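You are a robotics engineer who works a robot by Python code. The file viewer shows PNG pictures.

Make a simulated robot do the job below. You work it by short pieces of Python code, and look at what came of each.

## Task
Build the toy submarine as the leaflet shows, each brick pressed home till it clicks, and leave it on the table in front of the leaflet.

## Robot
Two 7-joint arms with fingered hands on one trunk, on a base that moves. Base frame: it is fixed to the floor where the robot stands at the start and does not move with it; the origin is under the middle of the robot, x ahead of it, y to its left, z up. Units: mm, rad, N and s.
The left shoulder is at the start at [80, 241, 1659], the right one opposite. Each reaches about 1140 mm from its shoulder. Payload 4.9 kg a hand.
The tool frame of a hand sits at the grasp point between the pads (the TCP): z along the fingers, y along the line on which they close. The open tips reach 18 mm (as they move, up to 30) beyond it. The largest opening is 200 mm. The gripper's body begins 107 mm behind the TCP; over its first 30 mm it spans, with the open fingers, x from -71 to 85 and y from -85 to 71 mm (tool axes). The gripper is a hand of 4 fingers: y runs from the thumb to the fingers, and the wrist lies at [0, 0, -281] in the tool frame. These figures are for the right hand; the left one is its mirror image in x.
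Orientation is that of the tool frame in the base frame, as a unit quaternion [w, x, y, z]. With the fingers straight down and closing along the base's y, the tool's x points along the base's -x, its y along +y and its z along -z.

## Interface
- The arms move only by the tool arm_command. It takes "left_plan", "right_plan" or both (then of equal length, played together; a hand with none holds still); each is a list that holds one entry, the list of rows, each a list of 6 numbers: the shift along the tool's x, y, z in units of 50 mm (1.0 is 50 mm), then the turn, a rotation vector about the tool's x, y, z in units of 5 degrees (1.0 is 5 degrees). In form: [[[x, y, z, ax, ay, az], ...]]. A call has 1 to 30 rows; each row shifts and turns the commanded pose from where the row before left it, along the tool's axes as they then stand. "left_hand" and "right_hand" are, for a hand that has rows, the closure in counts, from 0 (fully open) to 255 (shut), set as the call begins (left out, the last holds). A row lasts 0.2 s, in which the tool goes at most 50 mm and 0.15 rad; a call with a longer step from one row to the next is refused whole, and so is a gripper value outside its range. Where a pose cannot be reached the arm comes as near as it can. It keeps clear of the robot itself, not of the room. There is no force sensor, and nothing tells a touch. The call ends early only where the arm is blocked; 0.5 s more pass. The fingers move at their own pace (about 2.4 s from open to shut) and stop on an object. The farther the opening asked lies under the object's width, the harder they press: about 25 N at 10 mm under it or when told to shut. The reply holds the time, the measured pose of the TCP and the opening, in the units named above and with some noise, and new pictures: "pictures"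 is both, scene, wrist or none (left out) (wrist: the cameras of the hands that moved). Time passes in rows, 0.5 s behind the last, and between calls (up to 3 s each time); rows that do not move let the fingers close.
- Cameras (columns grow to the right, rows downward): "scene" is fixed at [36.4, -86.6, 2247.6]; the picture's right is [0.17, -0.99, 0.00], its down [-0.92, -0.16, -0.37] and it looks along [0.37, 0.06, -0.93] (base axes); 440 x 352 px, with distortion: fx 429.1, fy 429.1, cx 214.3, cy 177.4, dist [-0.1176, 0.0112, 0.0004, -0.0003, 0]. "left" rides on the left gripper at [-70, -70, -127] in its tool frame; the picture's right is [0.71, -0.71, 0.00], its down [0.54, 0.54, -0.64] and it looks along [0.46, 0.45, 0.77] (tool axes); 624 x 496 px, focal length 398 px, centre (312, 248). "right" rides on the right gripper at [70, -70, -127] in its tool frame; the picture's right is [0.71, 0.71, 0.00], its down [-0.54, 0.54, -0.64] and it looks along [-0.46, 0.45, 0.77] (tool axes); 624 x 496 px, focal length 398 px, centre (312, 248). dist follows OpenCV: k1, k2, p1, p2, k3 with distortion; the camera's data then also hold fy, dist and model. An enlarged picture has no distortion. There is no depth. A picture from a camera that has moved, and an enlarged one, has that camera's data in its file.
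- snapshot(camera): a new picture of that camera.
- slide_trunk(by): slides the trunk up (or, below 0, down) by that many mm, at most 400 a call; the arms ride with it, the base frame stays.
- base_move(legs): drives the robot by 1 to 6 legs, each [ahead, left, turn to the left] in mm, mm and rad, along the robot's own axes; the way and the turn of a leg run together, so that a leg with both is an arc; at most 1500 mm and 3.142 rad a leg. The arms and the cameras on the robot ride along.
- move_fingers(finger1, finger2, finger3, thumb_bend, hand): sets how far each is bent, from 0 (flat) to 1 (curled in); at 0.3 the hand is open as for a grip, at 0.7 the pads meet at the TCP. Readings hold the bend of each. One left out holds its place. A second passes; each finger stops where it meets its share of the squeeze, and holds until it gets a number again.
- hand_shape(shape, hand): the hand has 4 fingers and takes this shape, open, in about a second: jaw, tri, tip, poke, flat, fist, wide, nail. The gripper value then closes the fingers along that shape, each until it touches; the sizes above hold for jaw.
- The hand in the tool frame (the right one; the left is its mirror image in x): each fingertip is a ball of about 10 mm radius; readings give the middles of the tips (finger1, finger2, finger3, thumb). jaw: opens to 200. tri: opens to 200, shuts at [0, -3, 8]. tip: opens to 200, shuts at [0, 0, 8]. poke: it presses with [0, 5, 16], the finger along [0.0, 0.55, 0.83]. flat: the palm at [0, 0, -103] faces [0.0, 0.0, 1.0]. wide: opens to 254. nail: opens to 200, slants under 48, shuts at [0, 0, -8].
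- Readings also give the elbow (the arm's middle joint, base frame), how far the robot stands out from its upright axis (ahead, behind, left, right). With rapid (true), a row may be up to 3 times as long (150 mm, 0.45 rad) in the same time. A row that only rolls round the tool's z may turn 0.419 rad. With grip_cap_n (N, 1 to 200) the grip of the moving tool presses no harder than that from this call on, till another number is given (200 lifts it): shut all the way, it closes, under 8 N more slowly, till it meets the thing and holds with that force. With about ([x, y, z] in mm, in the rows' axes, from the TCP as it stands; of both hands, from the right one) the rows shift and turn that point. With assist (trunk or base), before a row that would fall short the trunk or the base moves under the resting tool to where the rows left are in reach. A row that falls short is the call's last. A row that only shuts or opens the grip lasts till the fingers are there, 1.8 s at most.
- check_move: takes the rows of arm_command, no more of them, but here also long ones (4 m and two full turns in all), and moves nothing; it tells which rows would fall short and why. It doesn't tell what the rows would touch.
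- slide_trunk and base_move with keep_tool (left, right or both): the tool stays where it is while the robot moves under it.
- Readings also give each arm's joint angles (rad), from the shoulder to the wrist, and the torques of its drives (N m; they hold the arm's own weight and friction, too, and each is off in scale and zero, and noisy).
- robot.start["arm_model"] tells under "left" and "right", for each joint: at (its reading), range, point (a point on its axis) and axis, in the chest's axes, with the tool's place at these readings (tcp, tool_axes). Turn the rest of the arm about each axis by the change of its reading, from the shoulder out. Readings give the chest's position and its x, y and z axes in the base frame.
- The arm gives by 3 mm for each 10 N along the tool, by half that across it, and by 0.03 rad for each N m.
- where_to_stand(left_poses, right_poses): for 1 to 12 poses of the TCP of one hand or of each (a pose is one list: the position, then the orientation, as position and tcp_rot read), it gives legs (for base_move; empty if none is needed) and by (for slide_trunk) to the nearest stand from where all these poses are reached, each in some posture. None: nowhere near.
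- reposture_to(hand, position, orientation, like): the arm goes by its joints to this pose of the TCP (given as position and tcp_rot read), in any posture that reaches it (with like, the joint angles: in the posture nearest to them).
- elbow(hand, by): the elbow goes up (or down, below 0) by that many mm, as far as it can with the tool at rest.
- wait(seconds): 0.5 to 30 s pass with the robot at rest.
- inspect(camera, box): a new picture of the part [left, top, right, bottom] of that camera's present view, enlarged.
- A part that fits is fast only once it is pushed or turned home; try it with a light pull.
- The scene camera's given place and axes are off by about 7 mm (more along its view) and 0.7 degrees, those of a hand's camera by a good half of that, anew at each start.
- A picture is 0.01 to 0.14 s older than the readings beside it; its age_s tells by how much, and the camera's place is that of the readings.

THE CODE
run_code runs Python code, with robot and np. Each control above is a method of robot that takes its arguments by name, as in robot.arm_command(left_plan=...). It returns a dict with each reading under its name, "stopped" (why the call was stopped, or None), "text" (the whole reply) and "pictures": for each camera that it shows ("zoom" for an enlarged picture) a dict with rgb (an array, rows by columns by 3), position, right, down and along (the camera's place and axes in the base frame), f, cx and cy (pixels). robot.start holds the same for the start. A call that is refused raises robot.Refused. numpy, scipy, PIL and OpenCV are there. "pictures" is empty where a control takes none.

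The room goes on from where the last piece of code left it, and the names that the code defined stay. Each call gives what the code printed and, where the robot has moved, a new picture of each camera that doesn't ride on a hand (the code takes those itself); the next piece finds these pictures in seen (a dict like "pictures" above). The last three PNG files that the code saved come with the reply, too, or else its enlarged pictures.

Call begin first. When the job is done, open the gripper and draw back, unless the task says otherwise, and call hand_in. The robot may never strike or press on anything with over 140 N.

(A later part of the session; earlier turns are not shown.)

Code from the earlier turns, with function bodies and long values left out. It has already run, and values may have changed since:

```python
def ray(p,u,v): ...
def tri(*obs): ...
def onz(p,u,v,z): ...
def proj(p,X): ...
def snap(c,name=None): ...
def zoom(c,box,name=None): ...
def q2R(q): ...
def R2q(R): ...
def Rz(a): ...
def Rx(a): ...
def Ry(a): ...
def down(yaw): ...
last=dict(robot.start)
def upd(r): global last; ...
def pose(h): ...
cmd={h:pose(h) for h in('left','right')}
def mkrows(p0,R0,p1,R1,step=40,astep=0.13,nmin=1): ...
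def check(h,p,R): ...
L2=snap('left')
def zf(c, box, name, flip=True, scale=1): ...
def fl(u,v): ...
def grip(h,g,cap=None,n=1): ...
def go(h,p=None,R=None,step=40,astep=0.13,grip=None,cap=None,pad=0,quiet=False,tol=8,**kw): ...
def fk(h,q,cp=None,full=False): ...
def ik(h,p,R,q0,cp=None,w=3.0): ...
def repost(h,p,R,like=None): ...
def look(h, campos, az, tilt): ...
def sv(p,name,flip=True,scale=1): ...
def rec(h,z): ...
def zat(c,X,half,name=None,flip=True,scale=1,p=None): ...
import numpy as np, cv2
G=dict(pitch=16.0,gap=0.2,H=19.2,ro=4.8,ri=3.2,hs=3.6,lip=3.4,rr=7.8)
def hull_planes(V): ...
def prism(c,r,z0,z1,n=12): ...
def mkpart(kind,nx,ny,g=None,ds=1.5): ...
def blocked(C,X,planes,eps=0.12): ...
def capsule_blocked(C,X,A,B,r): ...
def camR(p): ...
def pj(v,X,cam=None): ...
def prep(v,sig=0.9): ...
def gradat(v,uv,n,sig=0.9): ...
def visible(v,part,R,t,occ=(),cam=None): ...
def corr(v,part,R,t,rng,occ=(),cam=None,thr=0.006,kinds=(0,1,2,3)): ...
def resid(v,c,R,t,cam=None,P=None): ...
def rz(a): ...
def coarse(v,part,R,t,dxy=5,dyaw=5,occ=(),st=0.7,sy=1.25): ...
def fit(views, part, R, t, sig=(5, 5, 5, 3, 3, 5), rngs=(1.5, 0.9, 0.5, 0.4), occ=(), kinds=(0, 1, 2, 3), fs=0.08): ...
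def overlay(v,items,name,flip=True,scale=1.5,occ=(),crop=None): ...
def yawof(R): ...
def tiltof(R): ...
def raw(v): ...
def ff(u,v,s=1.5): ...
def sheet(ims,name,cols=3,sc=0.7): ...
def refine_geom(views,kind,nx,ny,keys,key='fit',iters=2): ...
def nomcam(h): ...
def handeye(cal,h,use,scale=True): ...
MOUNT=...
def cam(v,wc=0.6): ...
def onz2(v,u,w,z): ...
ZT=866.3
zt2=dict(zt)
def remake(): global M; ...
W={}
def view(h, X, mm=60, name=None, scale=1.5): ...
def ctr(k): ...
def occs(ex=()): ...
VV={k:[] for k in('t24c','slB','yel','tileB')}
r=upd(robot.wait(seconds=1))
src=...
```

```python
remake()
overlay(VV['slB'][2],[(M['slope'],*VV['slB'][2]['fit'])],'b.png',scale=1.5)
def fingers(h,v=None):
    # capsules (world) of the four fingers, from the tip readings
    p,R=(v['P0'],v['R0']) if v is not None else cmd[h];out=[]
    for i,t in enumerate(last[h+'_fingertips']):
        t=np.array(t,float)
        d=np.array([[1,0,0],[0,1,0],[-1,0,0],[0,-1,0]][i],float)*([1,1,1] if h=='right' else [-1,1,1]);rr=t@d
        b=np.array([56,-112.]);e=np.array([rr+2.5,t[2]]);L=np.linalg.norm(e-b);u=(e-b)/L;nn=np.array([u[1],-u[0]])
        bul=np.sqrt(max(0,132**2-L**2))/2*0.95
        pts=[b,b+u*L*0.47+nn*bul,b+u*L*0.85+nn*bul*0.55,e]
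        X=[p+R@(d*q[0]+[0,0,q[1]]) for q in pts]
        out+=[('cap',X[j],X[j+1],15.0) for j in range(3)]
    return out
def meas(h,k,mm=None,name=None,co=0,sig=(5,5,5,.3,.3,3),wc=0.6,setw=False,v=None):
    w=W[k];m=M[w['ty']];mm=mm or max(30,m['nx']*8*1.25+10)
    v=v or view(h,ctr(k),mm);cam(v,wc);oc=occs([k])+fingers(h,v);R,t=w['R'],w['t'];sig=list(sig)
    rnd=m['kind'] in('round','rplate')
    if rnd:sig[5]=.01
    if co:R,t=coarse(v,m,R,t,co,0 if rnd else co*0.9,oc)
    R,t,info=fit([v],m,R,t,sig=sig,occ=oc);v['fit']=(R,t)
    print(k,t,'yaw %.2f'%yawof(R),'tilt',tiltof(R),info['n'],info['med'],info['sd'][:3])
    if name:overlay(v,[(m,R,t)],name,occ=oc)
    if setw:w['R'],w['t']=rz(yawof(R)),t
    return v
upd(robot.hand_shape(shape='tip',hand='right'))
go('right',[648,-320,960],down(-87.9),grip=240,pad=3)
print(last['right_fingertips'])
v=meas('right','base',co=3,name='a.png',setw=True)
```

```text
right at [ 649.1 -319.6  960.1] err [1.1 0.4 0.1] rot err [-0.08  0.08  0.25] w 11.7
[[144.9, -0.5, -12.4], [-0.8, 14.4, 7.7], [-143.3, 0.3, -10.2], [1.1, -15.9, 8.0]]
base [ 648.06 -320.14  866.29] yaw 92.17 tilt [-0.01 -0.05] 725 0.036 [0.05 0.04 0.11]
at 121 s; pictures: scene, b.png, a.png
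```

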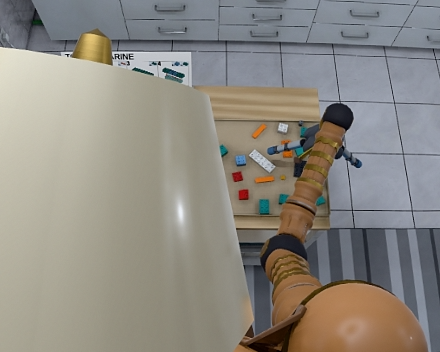

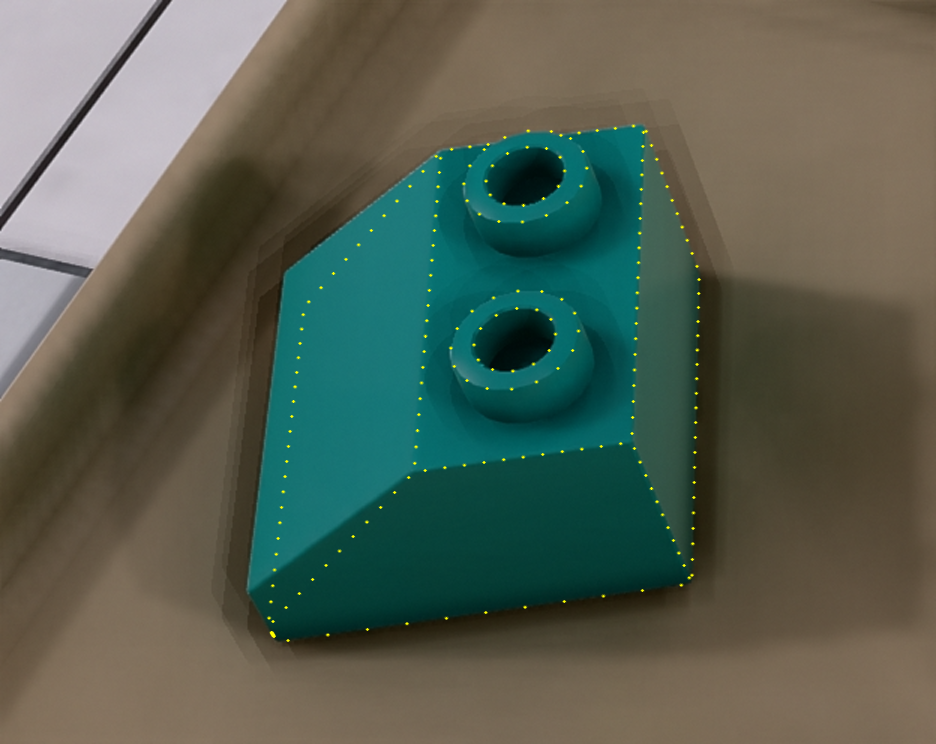

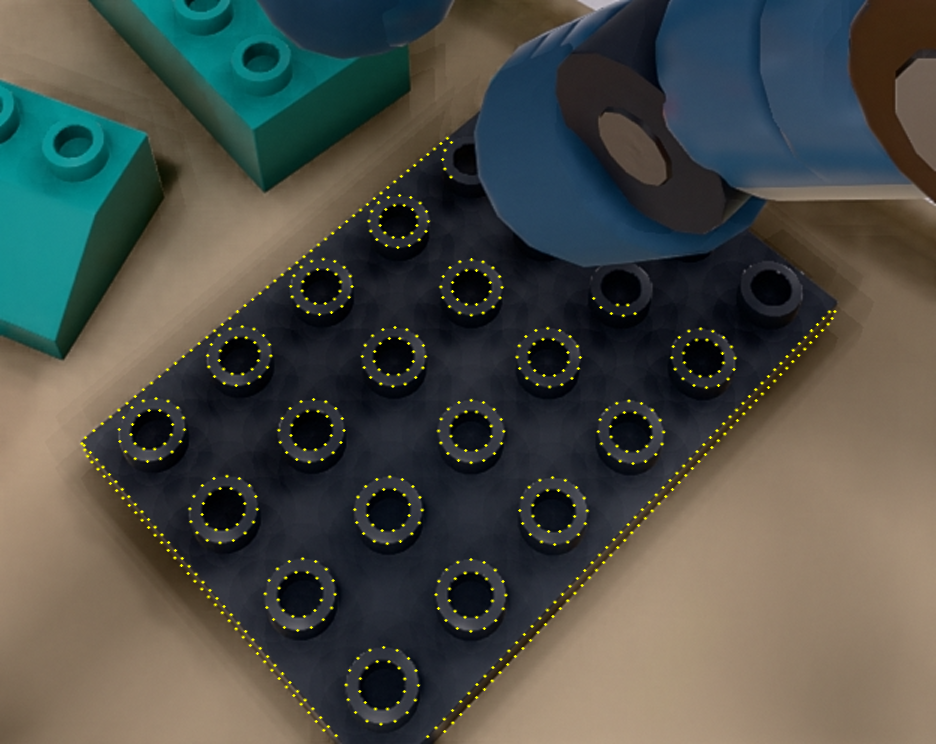

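```python
G['lip']=5.8;refine_geom(VV['slB'],'slope',2,2,['lip'],iters=2);remake()
go('right',[648.2,-319.8,903],pad=1)
for z in [900,898,896,894.5,893,891.5,890]:
    go('right',[648.2,-319.8,z],quiet=True)
    print(z,last['right_position'],last['right_fingertips'][1],last['right_fingertips'][3],last['right_joint torques'])
    v=meas('right','base',wc=1)
    if v['fit'][1][2]<ZT-1.3: break
sv(v,'a.png',True,1.5)
```

```text
{'lip': np.float64(6.99)} 0.04145217059098164
{'lip': np.float64(6.96)} 0.04394234406436401
right at [ 648.3 -319.9  902.8] err [ 0.1 -0.1 -0.2] rot err [0.16 0.33 0.17] w 11.7
900 [648.0, -318.9, 900.4] [-0.8, 14.4, 7.7] [1.1, -15.9, 8.0] [-0.09, 25.61, -2.58, 11.42, -0.1, -0.15, 0.05]
base [ 648.52 -320.39  865.98] yaw 92.01 tilt [-0.09 -0.09] 598 0.042 [0.06 0.04 0.11]
898 [648.1, -319.0, 898.3] [-0.8, 14.4, 7.7] [1.1, -15.9, 8.0] [0.46, 25.68, -2.52, 11.7, -0.08, -0.17, 0.03]
base [ 648.63 -320.54  865.55] yaw 92.05 tilt [-0.05 -0.05] 592 0.043 [0.07 0.04 0.11]
896 [647.1, -319.5, 895.7] [-0.8, 14.4, 7.7] [1.1, -15.9, 8.0] [0.55, 25.59, -2.85, 11.79, -0.02, -0.24, 0.05]
base [ 648.46 -320.44  866.09] yaw 92.05 tilt [-0.05 -0.03] 585 0.042 [0.07 0.04 0.11]
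894.5 [648.1, -319.3, 894.9] [-0.8, 14.4, 7.7] [1.1, -15.9, 8.0] [0.54, 25.78, -2.32, 11.93, -0.05, -0.22, 0.02]
base [ 648.72 -320.5   866.25] yaw 92.01 tilt [-0.09 -0.07] 591 0.049 [0.07 0.05 0.11]
893 [647.6, -319.6, 893.9] [-0.8, 14.4, 7.7] [1.1, -15.9, 8.0] [-0.17, 24.84, -2.67, 12.15, 0.04, -0.15, 0.06]
base [ 649.   -319.6   865.99] yaw 92.01 tilt [-0.12 -0.11] 594 0.053 [0.07 0.04 0.11]
891.5 [647.2, -319.0, 892.5] [-0.8, 14.4, 7.7] [1.1, -15.9, 8.0] [0.53, 24.85, -2.33, 11.5, 0.03, -0.19, 0.07]
base [ 648.99 -320.01  865.31] yaw 92.17 tilt [-0.08 -0.08] 585 0.048 [0.07 0.04 0.11]
890 [648.0, -320.2, 890.6] [-0.8, 14.4, 7.7] [1.1, -15.9, 8.0] [0.69, 24.47, -2.1, 11.49, -0.11, -0.21, 0.01]
base [ 647.72 -319.45  865.54] yaw 92.22 tilt [-0.04 -0.05] 577 0.043 [0.07 0.04 0.11]
at 126 s; pictures: scene, a.png
```

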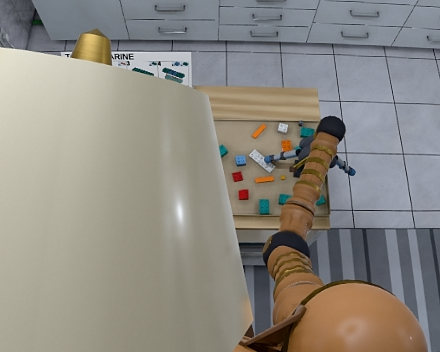

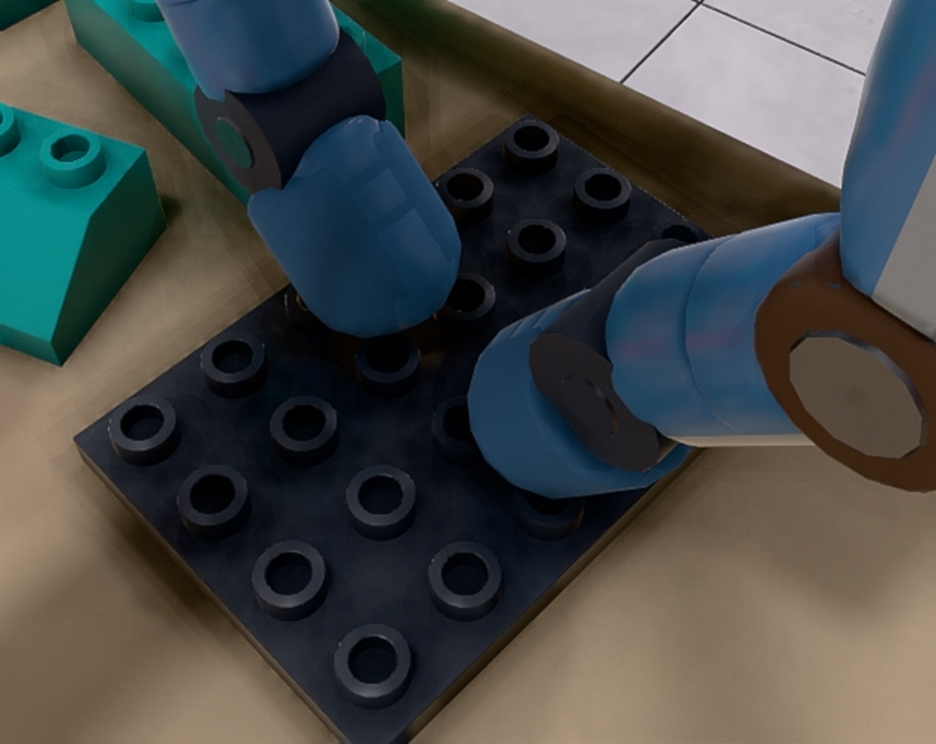

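```python
for z in [888.5,887,885.5,884]:
    go('right',[648.2,-319.8,z],quiet=True)
    print(z,last['right_position'],last['right_fingertips'][1],last['right_fingertips'][3],last['right_joint torques'])
    v=meas('right','base',wc=1)
    if v['fit'][1][2]<ZT-1.8 or last['right_joint torques'][1]<21.5: break
sv(v,'a.png',True,1.5)
```

```text
888.5 [648.0, -320.2, 890.2] [-0.8, 14.4, 7.7] [1.1, -15.9, 8.0] [-0.36, 23.95, -2.06, 10.74, 0.03, 0.05, 0.01]
base [ 648.08 -320.3   865.73] yaw 92.14 tilt [0.17 0.18] 431 0.146 [0.1  0.07 0.17]
887 [647.8, -319.0, 890.9] [-0.8, 14.4, 7.7] [1.1, -15.9, 8.0] [0.25, 22.99, -2.18, 9.62, 0.13, 0.06, 0.12]
base [ 648.35 -320.44  864.66] yaw 92.21 tilt [-0.07  0.2 ] 422 0.145 [0.1  0.07 0.17]
885.5 [647.7, -318.9, 890.8] [-0.2, 15.2, 7.2] [1.1, -15.9, 8.0] [0.39, 21.8, -2.68, 8.7, 0.24, 0.16, 0.07]
base [ 648.26 -319.92  866.99] yaw 92.16 tilt [-0.16 -0.11] 414 0.124 [0.1  0.07 0.17]
884 [648.0, -318.8, 890.5] [-0.2, 15.2, 7.2] [1.1, -15.9, 8.0] [-0.12, 21.26, -2.37, 8.06, 0.39, 0.69, 0.05]
base [ 648.   -319.92  866.45] yaw 92.38 tilt [-0.35  0.07] 422 0.122 [0.1  0.07 0.17]
at 127 s; pictures: scene, a.png
```

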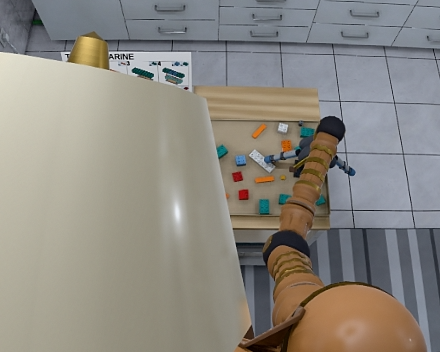

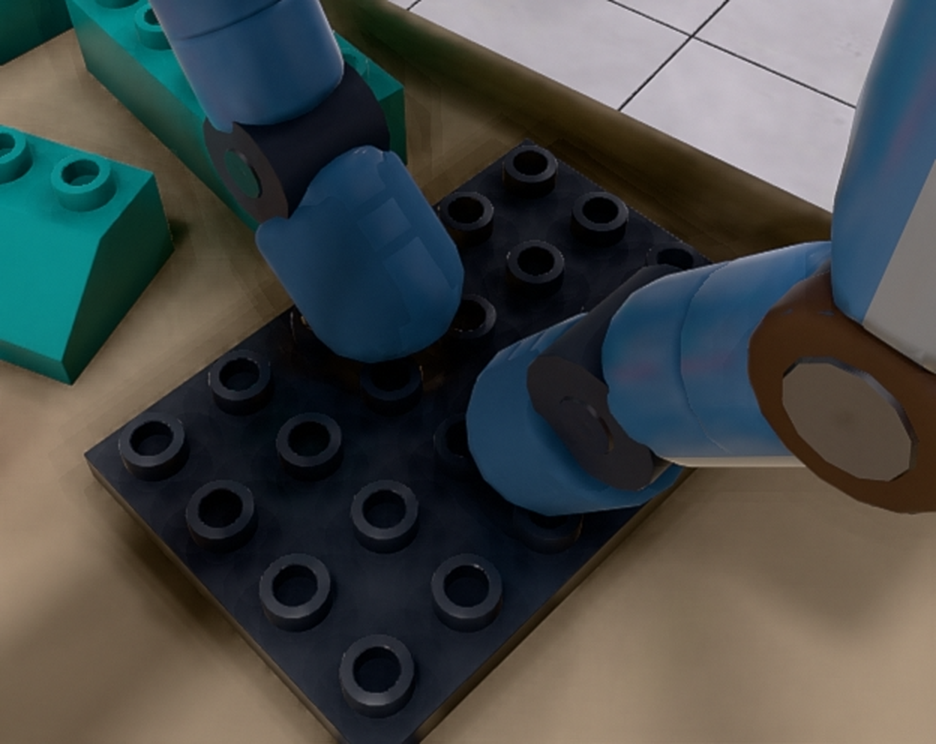

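```python
go('right',[648.2,-319.8,887.5])
go('right',[614,-319,887.5],step=4,pad=1)
go('right',[614,-319,950],step=15,pad=1)
W['base']['t']=np.array([615,-319,ZT])
v=meas('right','base',co=6,name='a.png',setw=True)
sv(snap('right'),'b.png',True,1.5)
```

```text
right at [ 648.2 -318.7  890.9] err [0.  1.1 3.4] rot err [-0.    0.16  0.17] w 12.4
right at [ 615.4 -318.8  891.2] err [1.4 0.2 3.7] rot err [-0.08 -0.24  0.17] w 11.7
right at [ 614.7 -317.8  949.1] err [ 0.7  1.2 -0.9] rot err [0.   0.   0.17] w 11.2
base [ 614.67 -318.73  866.65] yaw 90.22 tilt [-0.01 -0.07] 696 0.034 [0.05 0.04 0.12]
at 132 s; pictures: scene, a.png, b.png
```

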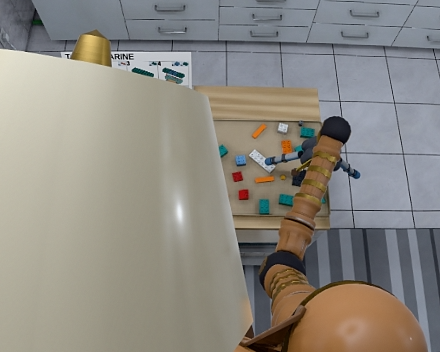

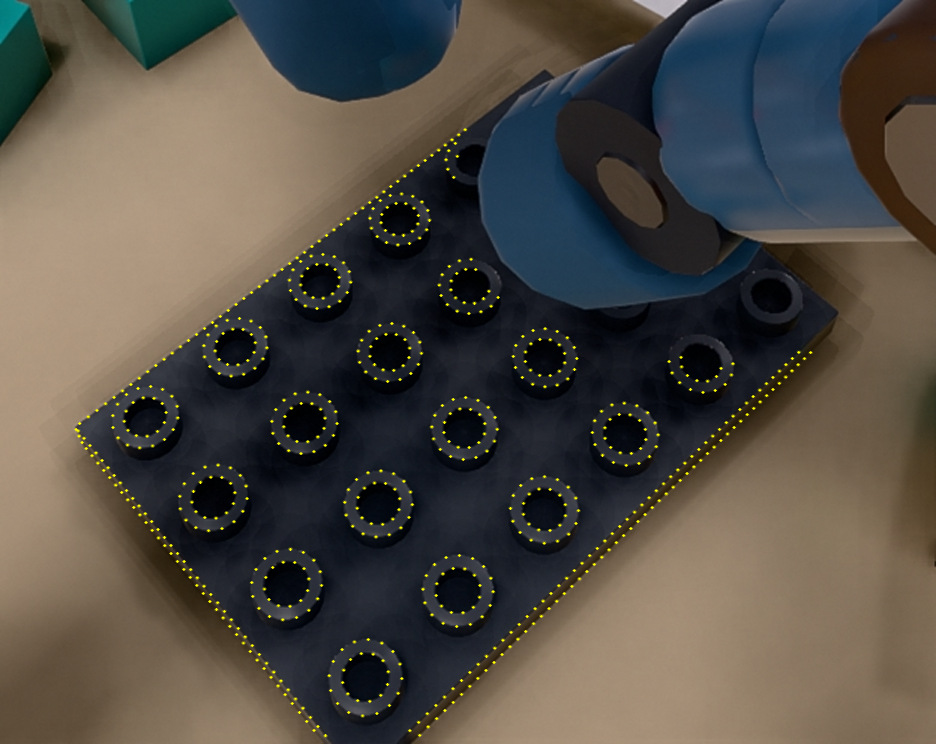

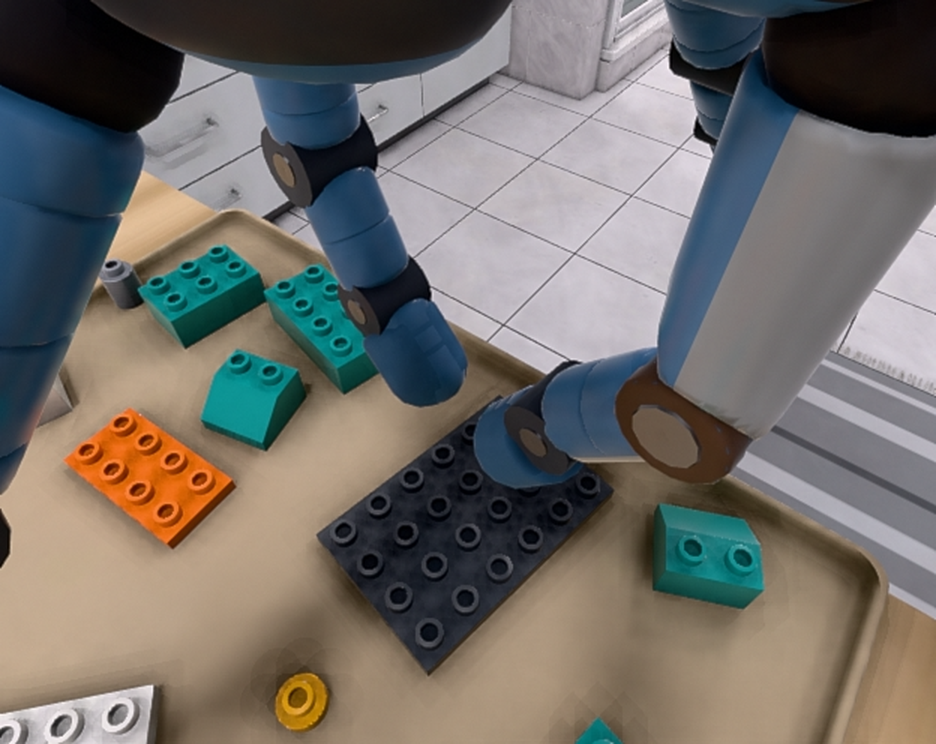

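```python
print('wall foot',onz(L2,*fl(8,448),0),onz(L2,*fl(28,330),0))
OBS=look('left',[300,540,1050],-52,25);print(OBS[0])
check('left',*OBS)
go('left',*OBS);print(last['left_joint angles'],last['left_elbow'])
def touch(h,zmin,step=1.0,lag=1.8,verbose=True):
    p,R=cmd[h];z=p[2];log=[]
    while z>zmin+1e-6:
        z=max(zmin,z-step);go(h,[p[0],p[1],z],quiet=True);zm=pose(h)[0][2];log.append((round(z,1),round(zm,1)))
        if zm-z>lag:break
    if verbose:print('touch',' '.join('%.1f/%.1f'%l for l in log))
    return zm
w=W['base'];yaw=yawof(w['R'])-180
go('right',[w['t'][0],w['t'][1],930],down(yaw),grip=162,pad=6)
go('right',[w['t'][0],w['t'][1],888],step=15,pad=1)
zc=touch('right',879)
print(last['right_fingertips'])
v=view('right',ctr('base'),80,'a.png')
sv(snap('left'),'b.png')
```

```text
wall foot [ 746.7  1267.83    0.  ] [1136.38 1385.58    0.  ]
[388.28 427.01 976.74]
every row is in reach
left fingertips at the last pose, as now bent (base frame): [[255.0, 439.0, 944.0], [363.0, 300.0, 1026.0], [517.0, 420.0, 1026.0], [407.0, 560.0, 947.0]]
left at [390.2 427.5 975.8] err [ 1.9  0.5 -0.9] rot err [-0.34 -0.17 -0.07] w 253.4
[-0.552, -0.429, 0.988, 1.864, 0.773, -1.506, -2.07] [-42.7, 357.0, 1240.2]
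right at [ 614.3 -318.8  928.8] err [-0.4 -0.1 -1.2] rot err [-0.08  0.08  0.19] w 73.0
right at [ 615.2 -319.8  886.2] err [ 0.5 -1.1 -1.8] rot err [-0.08  0.08  0.19] w 73.1
touch 887.0/886.1 886.0/885.6 885.0/884.4 884.0/884.1 883.0/884.3 882.0/884.1
[[146.2, -1.0, -12.3], [0.2, 45.6, 7.5], [-143.9, -0.2, -12.3], [0.6, -47.3, 7.7]]
at 140 s; pictures: scene, a.png, b.png
```

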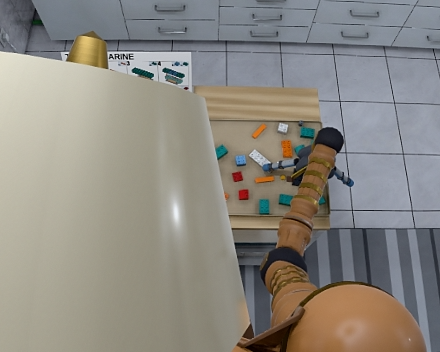

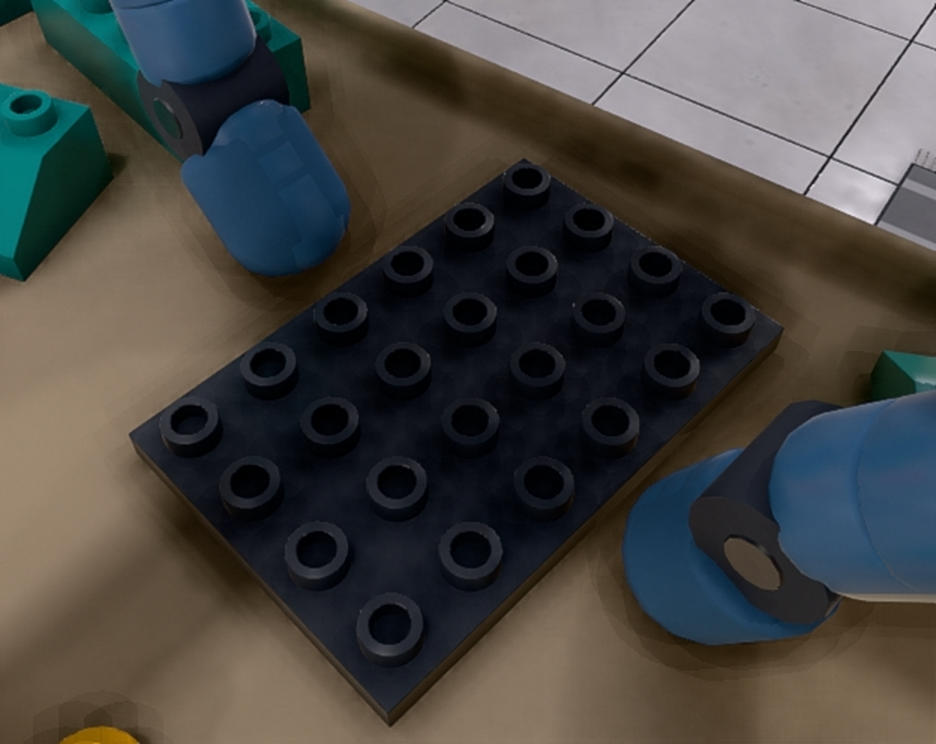

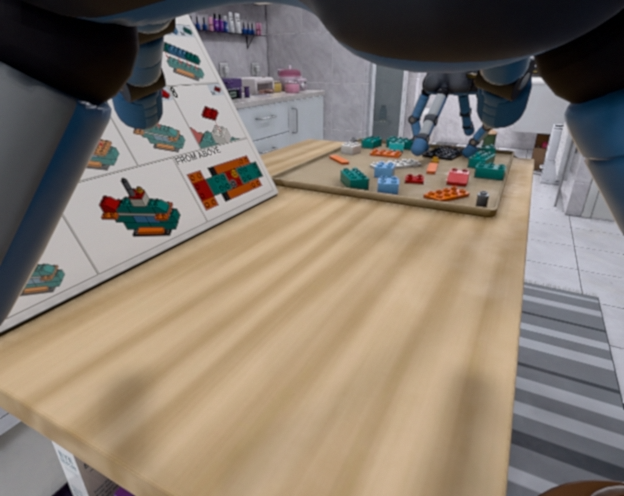

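```python
p=cmd['right'][0]
go('right',[p[0],p[1],884.0])
r=grip('right',255,cap=8,n=10);print(r['right_width'],r['right_fingertips'],r['right_position'])
go('right',[p[0],p[1],900],step=4,pad=2);print(last['right_fingertips'])
v=view('right',ctr('base')+[0,0,14],80,'a.png')
z=view('left',ctr('base')+[0,0,14],100,'b.png')
```

```text
right at [ 613.1 -318.3  884.3] err [-1.6  0.4  0.3] rot err [-0.16 -0.    0.11] w 74.3
36.0 [[127.5, 0.0, 0.6], [-0.2, 16.8, 2.4], [-128.9, -0.3, 1.3], [0.5, -17.7, 4.6]] [614.9, -318.4, 887.7]
right at [ 614.1 -318.4  900.1] err [-0.6  0.3  0.1] rot err [-0.16 -0.    0.11] w 4.9
[[145.5, -0.8, -13.5], [0.4, 14.6, 8.1], [-145.8, 0.3, -13.5], [-0.1, -11.0, 8.4]]
at 144 s; pictures: scene, a.png, b.png
```

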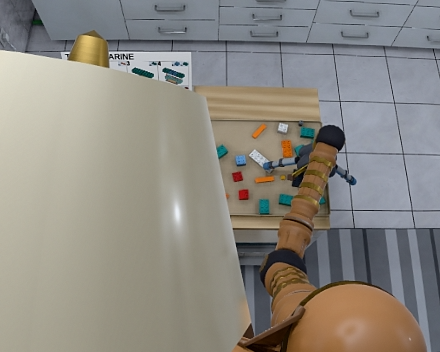

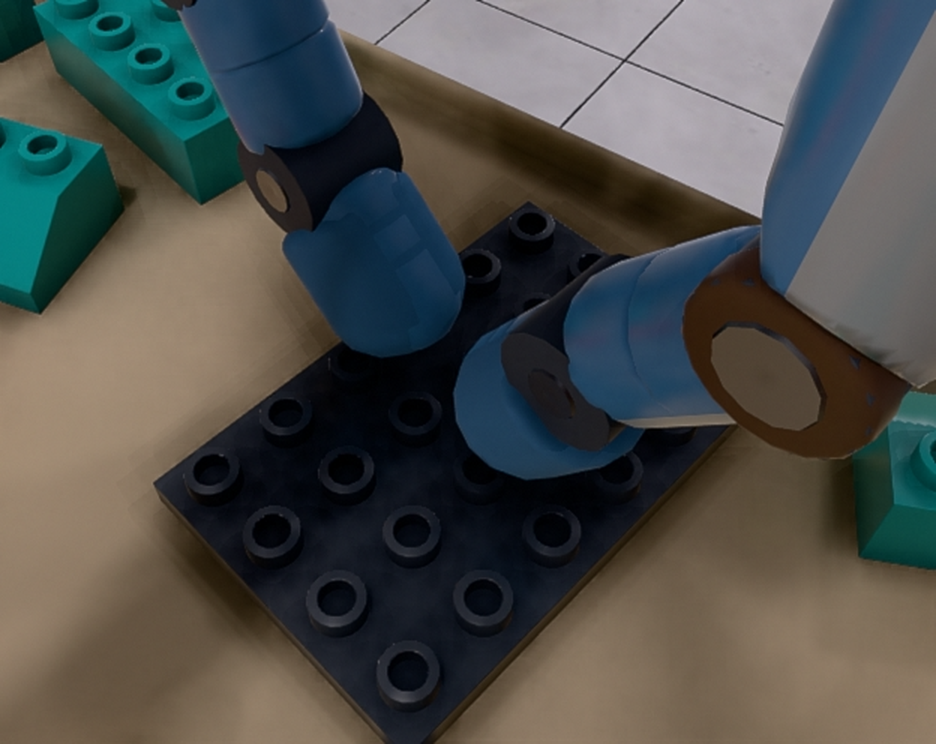

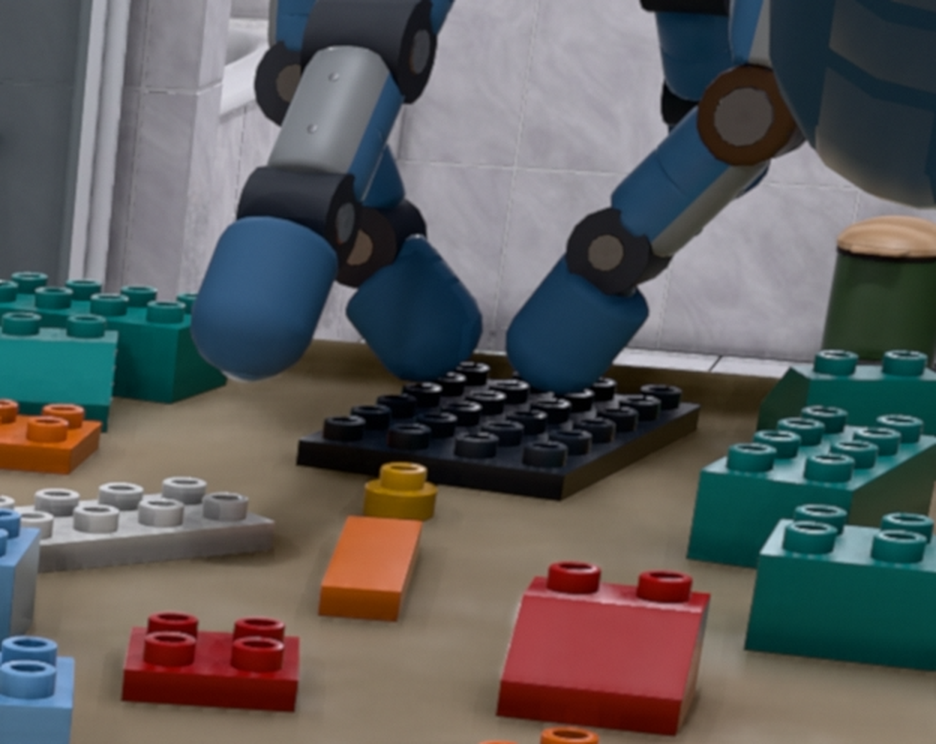

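```python
go('right',[p[0],p[1],930],grip=162,pad=8)
v=meas('right','base',co=4,setw=True)
w=W['base'];yaw=yawof(w['R'])-180;p=w['t']
go('right',[p[0],p[1],890],down(yaw),step=15,pad=1)
go('right',[p[0],p[1],883.3],step=4,pad=1)
for g in (168,173,178):
    r=grip('right',g,cap=3,n=5);print(g,r['right_width'],r['right_fingertips'],r['right_position'])
v=view('right',ctr('base'),80,'a.png')
z=view('left',ctr('base')+[0,0,14],100,'b.png')
```

```text
right at [ 614.5 -319.2  931.1] err [-0.2 -0.5  1.1] rot err [-0.16 -0.    0.11] w 73.1
base [ 610.67 -318.58  866.16] yaw 90.73 tilt [ 0.02 -0.  ] 834 0.039 [0.05 0.04 0.1 ]
right at [ 611.1 -317.7  890.1] err [0.4 0.9 0.1] rot err [-0.08  0.08  0.08] w 73.1
right at [ 610.2 -318.1  884.1] err [-0.5  0.5  0.8] rot err [-0.08 -0.08  0.08] w 73.7
168 67.4 [[144.1, -0.2, -11.6], [0.7, 42.8, 7.9], [-142.5, -0.7, -10.8], [0.2, -43.9, 8.3]] [609.9, -318.1, 884.2]
173 64.6 [[145.4, 0.4, -13.1], [0.0, 41.9, 7.6], [-146.3, 0.3, -12.9], [0.1, -41.6, 8.2]] [610.4, -318.1, 884.1]
178 60.6 [[131.5, -0.3, -2.9], [0.4, 35.6, 5.0], [-133.1, 0.5, -2.3], [0.9, -37.0, 6.3]] [610.0, -318.0, 884.5]
at 152 s; pictures: scene, a.png, b.png
```

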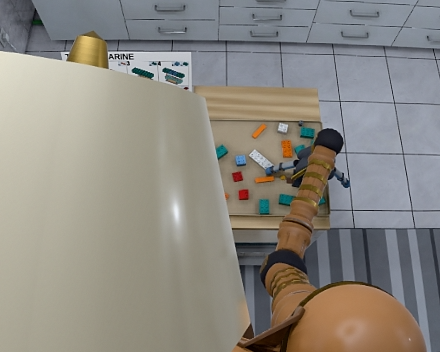

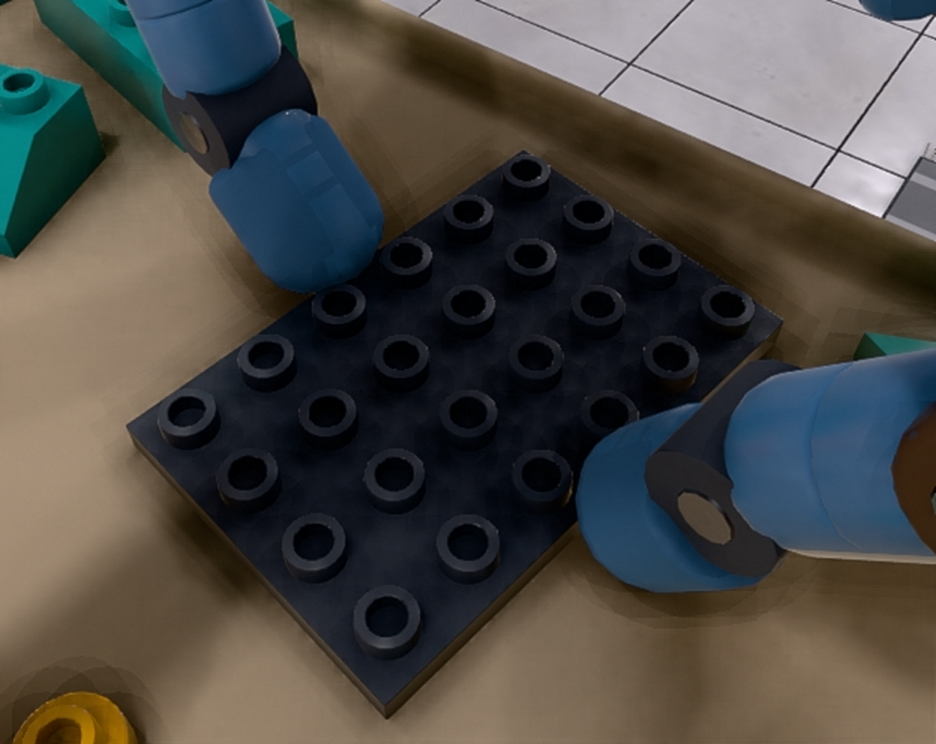

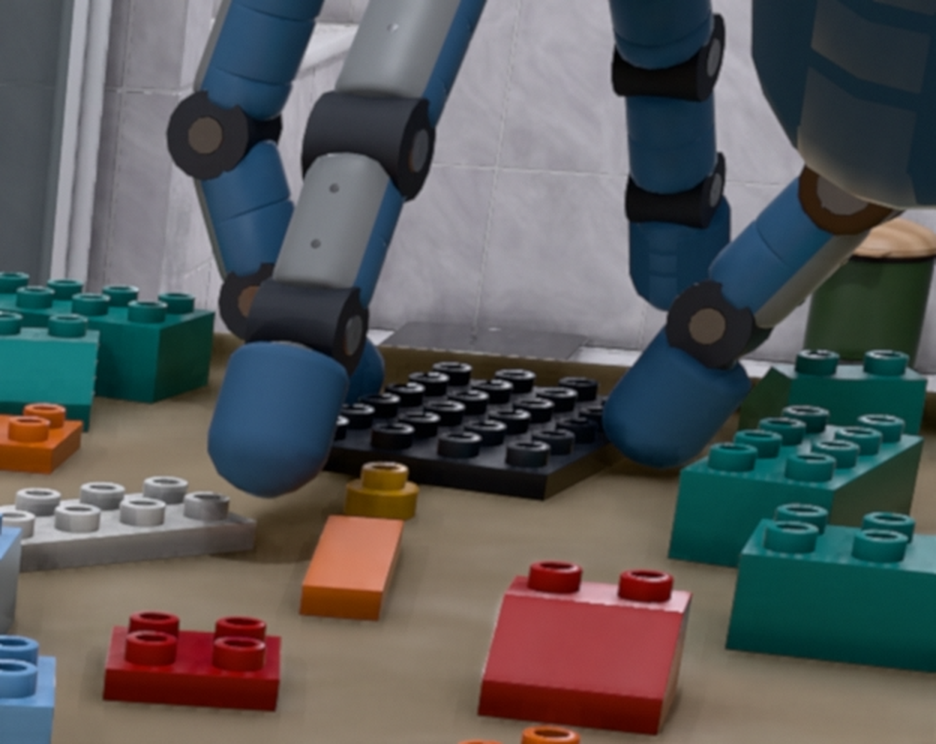

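```python
r=grip('right',178,cap=3,n=3);print(r['right_width'],r['right_fingertips'],r['right_position'])
go('right',[p[0],p[1],896],step=3,pad=2);print(last['right_fingertips'])
v=view('right',ctr('base')+[0,0,12],80,'a.png')
z=view('left',ctr('base')+[0,0,14],100,'b.png')
```

```text
60.8 [[143.1, -0.4, -11.2], [0.3, 39.0, 8.2], [-143.1, 1.0, -11.1], [0.4, -40.3, 7.9]] [610.0, -318.1, 883.9]
right at [ 610.7 -318.8  895.9] err [ 0.  -0.2 -0.1] rot err [-0.08  0.08  0.08] w 61.5
[[146.6, -0.2, -13.9], [-0.5, 39.4, 8.1], [-143.1, 1.0, -11.1], [0.4, -40.3, 7.9]]
at 155 s; pictures: scene, a.png, b.png
```

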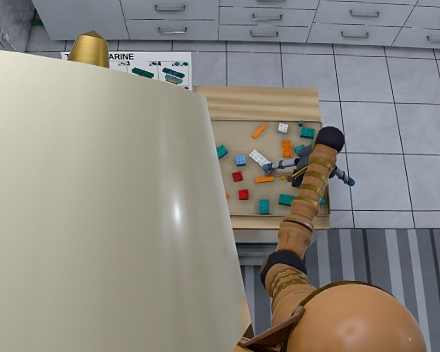

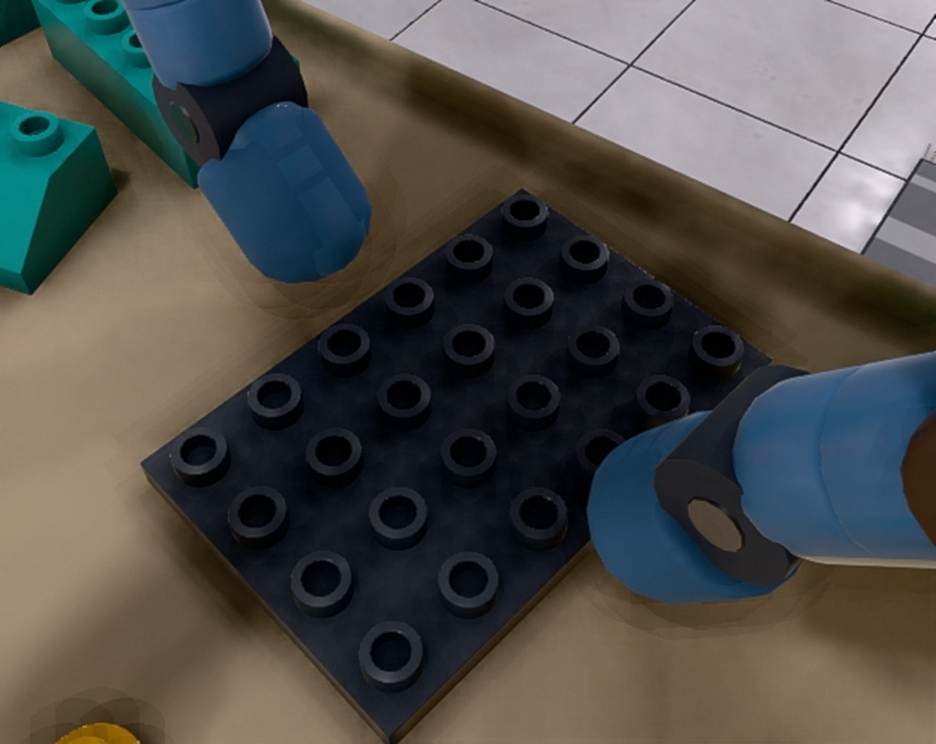

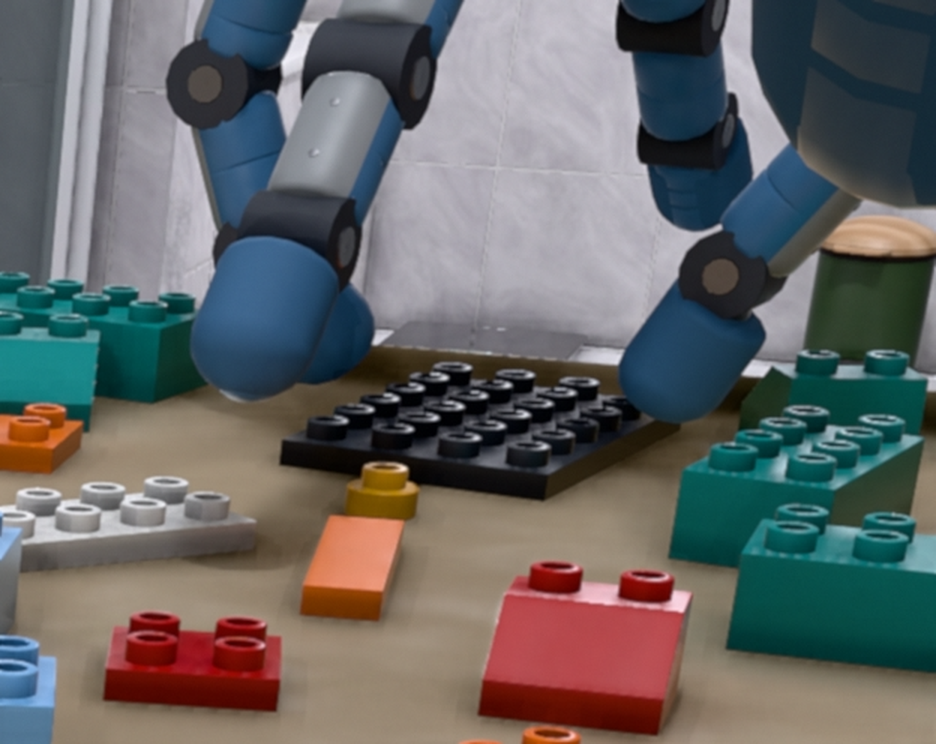

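```python
grip('right',165,n=4)
go('right',[p[0],p[1],883.0],step=4,pad=1)
for g in (176,184,184,184):
    r=grip('right',g,cap=4,n=3);print(g,r['right_width'],r['right_fingertips'],r['right_bend'],r['right_position'],r['time_s'])
v=view('right',ctr('base'),80,'a.png')
z=view('left',ctr('base')+[0,0,14],100,'b.png')
```

```text
right at [ 609.7 -318.3  883.6] err [-1.   0.3  0.6] rot err [-0.24  0.08  0.08] w 72.1
176 62.3 [[133.6, 0.2, -4.5], [0.4, 37.0, 4.9], [-135.9, 0.0, -5.6], [0.3, -36.9, 7.5]] [0.14, 0.6, 0.12, 0.58] [609.4, -318.1, 883.8] 158.4
184 59.8 [[141.3, 0.2, -8.5], [0.0, 36.0, 6.1], [-139.0, -0.7, -6.8], [0.6, -36.3, 7.1]] [0.0, 0.6, 0.0, 0.58] [611.0, -319.3, 883.6] 159.5
184 56.4 [[137.8, -0.6, -6.4], [0.5, 37.6, 7.3], [-139.0, -0.7, -6.8], [0.2, -36.5, 8.0]] [0.03, 0.59, 0.0, 0.59] [610.6, -319.2, 884.1] 160.6
184 56.2 [[138.0, 0.4, -7.9], [0.2, 36.5, 7.6], [-139.0, -0.7, -6.8], [0.2, -36.5, 8.0]] [0.1, 0.6, 0.0, 0.59] [611.0, -318.6, 885.6] 161.7
at 162 s; pictures: scene, a.png, b.png
```

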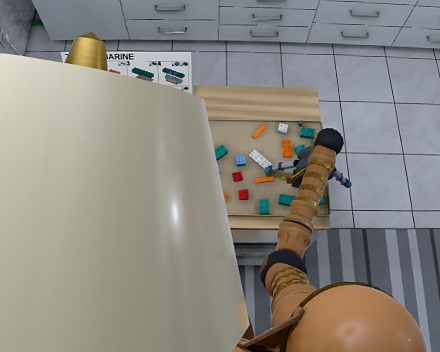

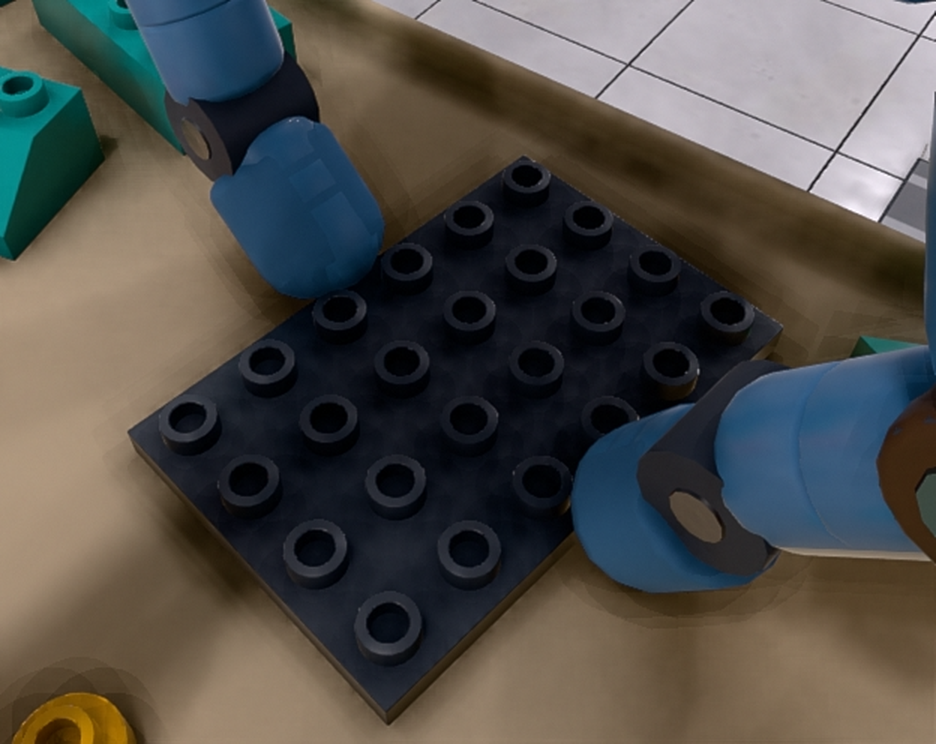

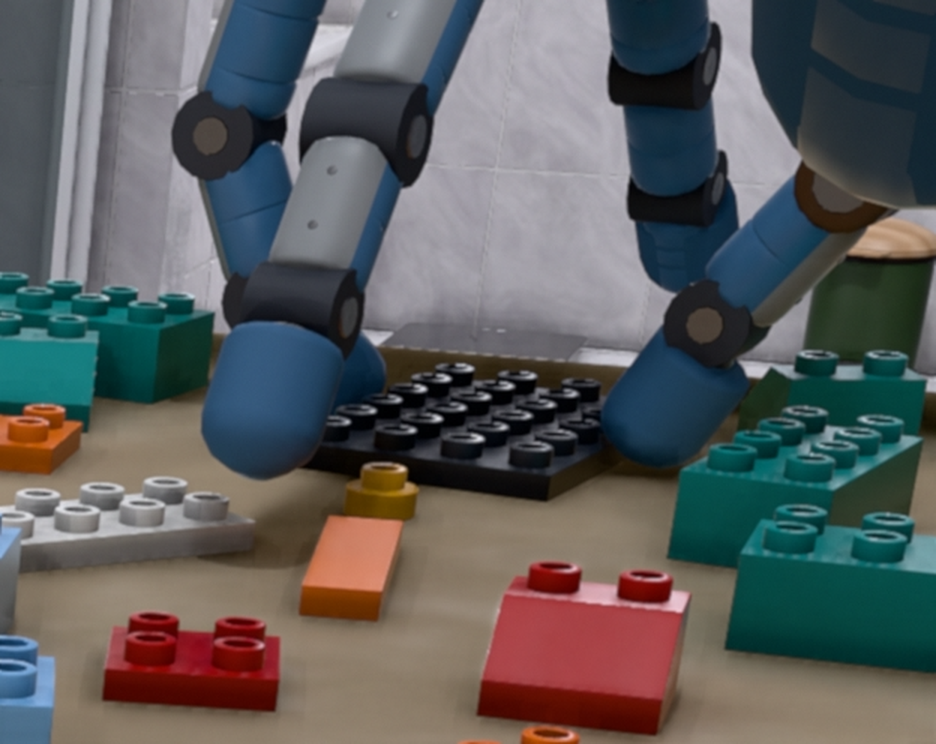

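```python
go('right',[p[0],p[1],893],step=4,pad=1);print(last['right_fingertips'])
z=view('left',ctr('base')+[0,0,14],100,'b.png')
v=view('right',ctr('base')+[0,0,5],80,'a.png')
```

```text
right at [ 609.3 -318.8  893.5] err [-1.4 -0.2  0.5] rot err [-0.24 -0.08  0.08] w 55.3
[[143.0, -0.4, -11.3], [0.4, 37.6, 8.2], [-145.0, -0.4, -12.0], [0.2, -36.5, 8.0]]
at 163 s; pictures: scene, b.png, a.png
```

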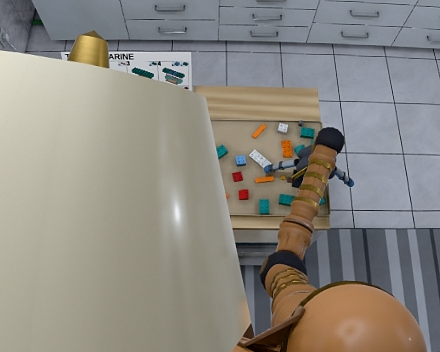

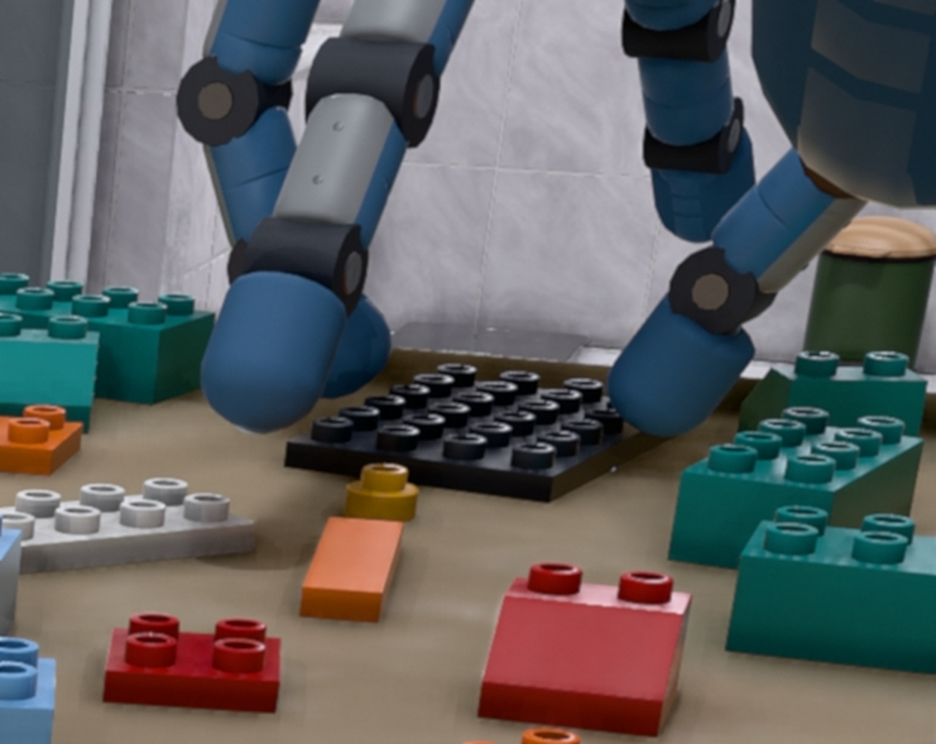

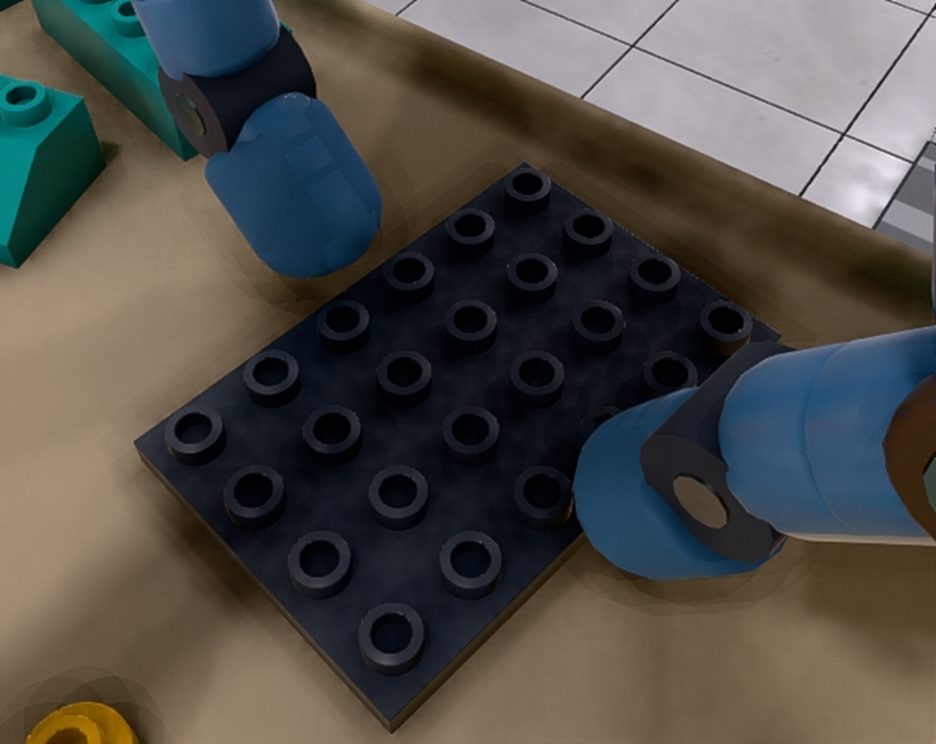

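```python
go('right',[p[0],p[1],935],step=15)
upd(robot.hand_shape(shape='nail',hand='right'))
ims=[]
for g in (155,162,169,176,183,190,205,225):
    r=grip('right',g,cap=5,n=10);print(g,r['right_width'],r['right_fingertips'],r['right_bend'])
    ims.append(view('right',cmd['right'][0],75)['rgb'][::-1,::-1])
sheet(ims,'a.png',3,0.6)
```

```text
right at [ 609.6 -316.4  934.4] err [-1.1  2.2 -0.6] rot err [-0.24 -0.08  0.08] w 56.0
155 76.9 [[145.6, -0.2, -11.6], [-0.5, 49.7, 8.0], [-146.3, 0.2, -13.6], [0.5, -49.2, 8.8]] [0.0, 0.54, 0.0, 0.55]
162 73.3 [[146.7, 0.7, -13.2], [-0.2, 46.3, 8.8], [-145.9, 0.2, -13.2], [0.1, -45.7, 7.8]] [0.0, 0.55, 0.0, 0.55]
169 67.0 [[146.7, 0.7, -13.2], [-1.0, 42.7, 4.7], [-145.1, -0.2, -11.9], [-0.1, -43.8, 5.8]] [0.0, 0.57, 0.0, 0.54]
176 61.5 [[144.9, 0.1, -12.1], [0.1, 39.6, -0.1], [-147.0, 0.5, -14.3], [0.2, -41.1, 1.6]] [0.0, 0.59, 0.0, 0.53]
183 56.1 [[146.3, 0.5, -13.4], [-0.3, 38.4, -3.0], [-144.9, 0.2, -11.7], [-0.2, -37.6, -1.8]] [0.0, 0.61, 0.0, 0.53]
190 51.0 [[144.4, 0.3, -11.1], [0.1, 35.0, -6.5], [-144.9, 0.2, -11.7], [0.0, -35.1, -6.9]] [0.0, 0.64, 0.0, 0.54]
205 39.2 [[144.4, 0.3, -11.1], [0.4, 29.2, -8.6], [-145.8, 0.5, -12.8], [0.3, -29.5, -8.5]] [0.0, 0.68, 0.0, 0.57]
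225 24.3 [[142.9, 0.9, -11.6], [-0.2, 20.7, -7.8], [-145.8, 0.5, -12.8], [0.1, -21.9, -8.4]] [0.0, 0.71, 0.0, 0.6]
at 188 s; pictures: scene, a.png
```

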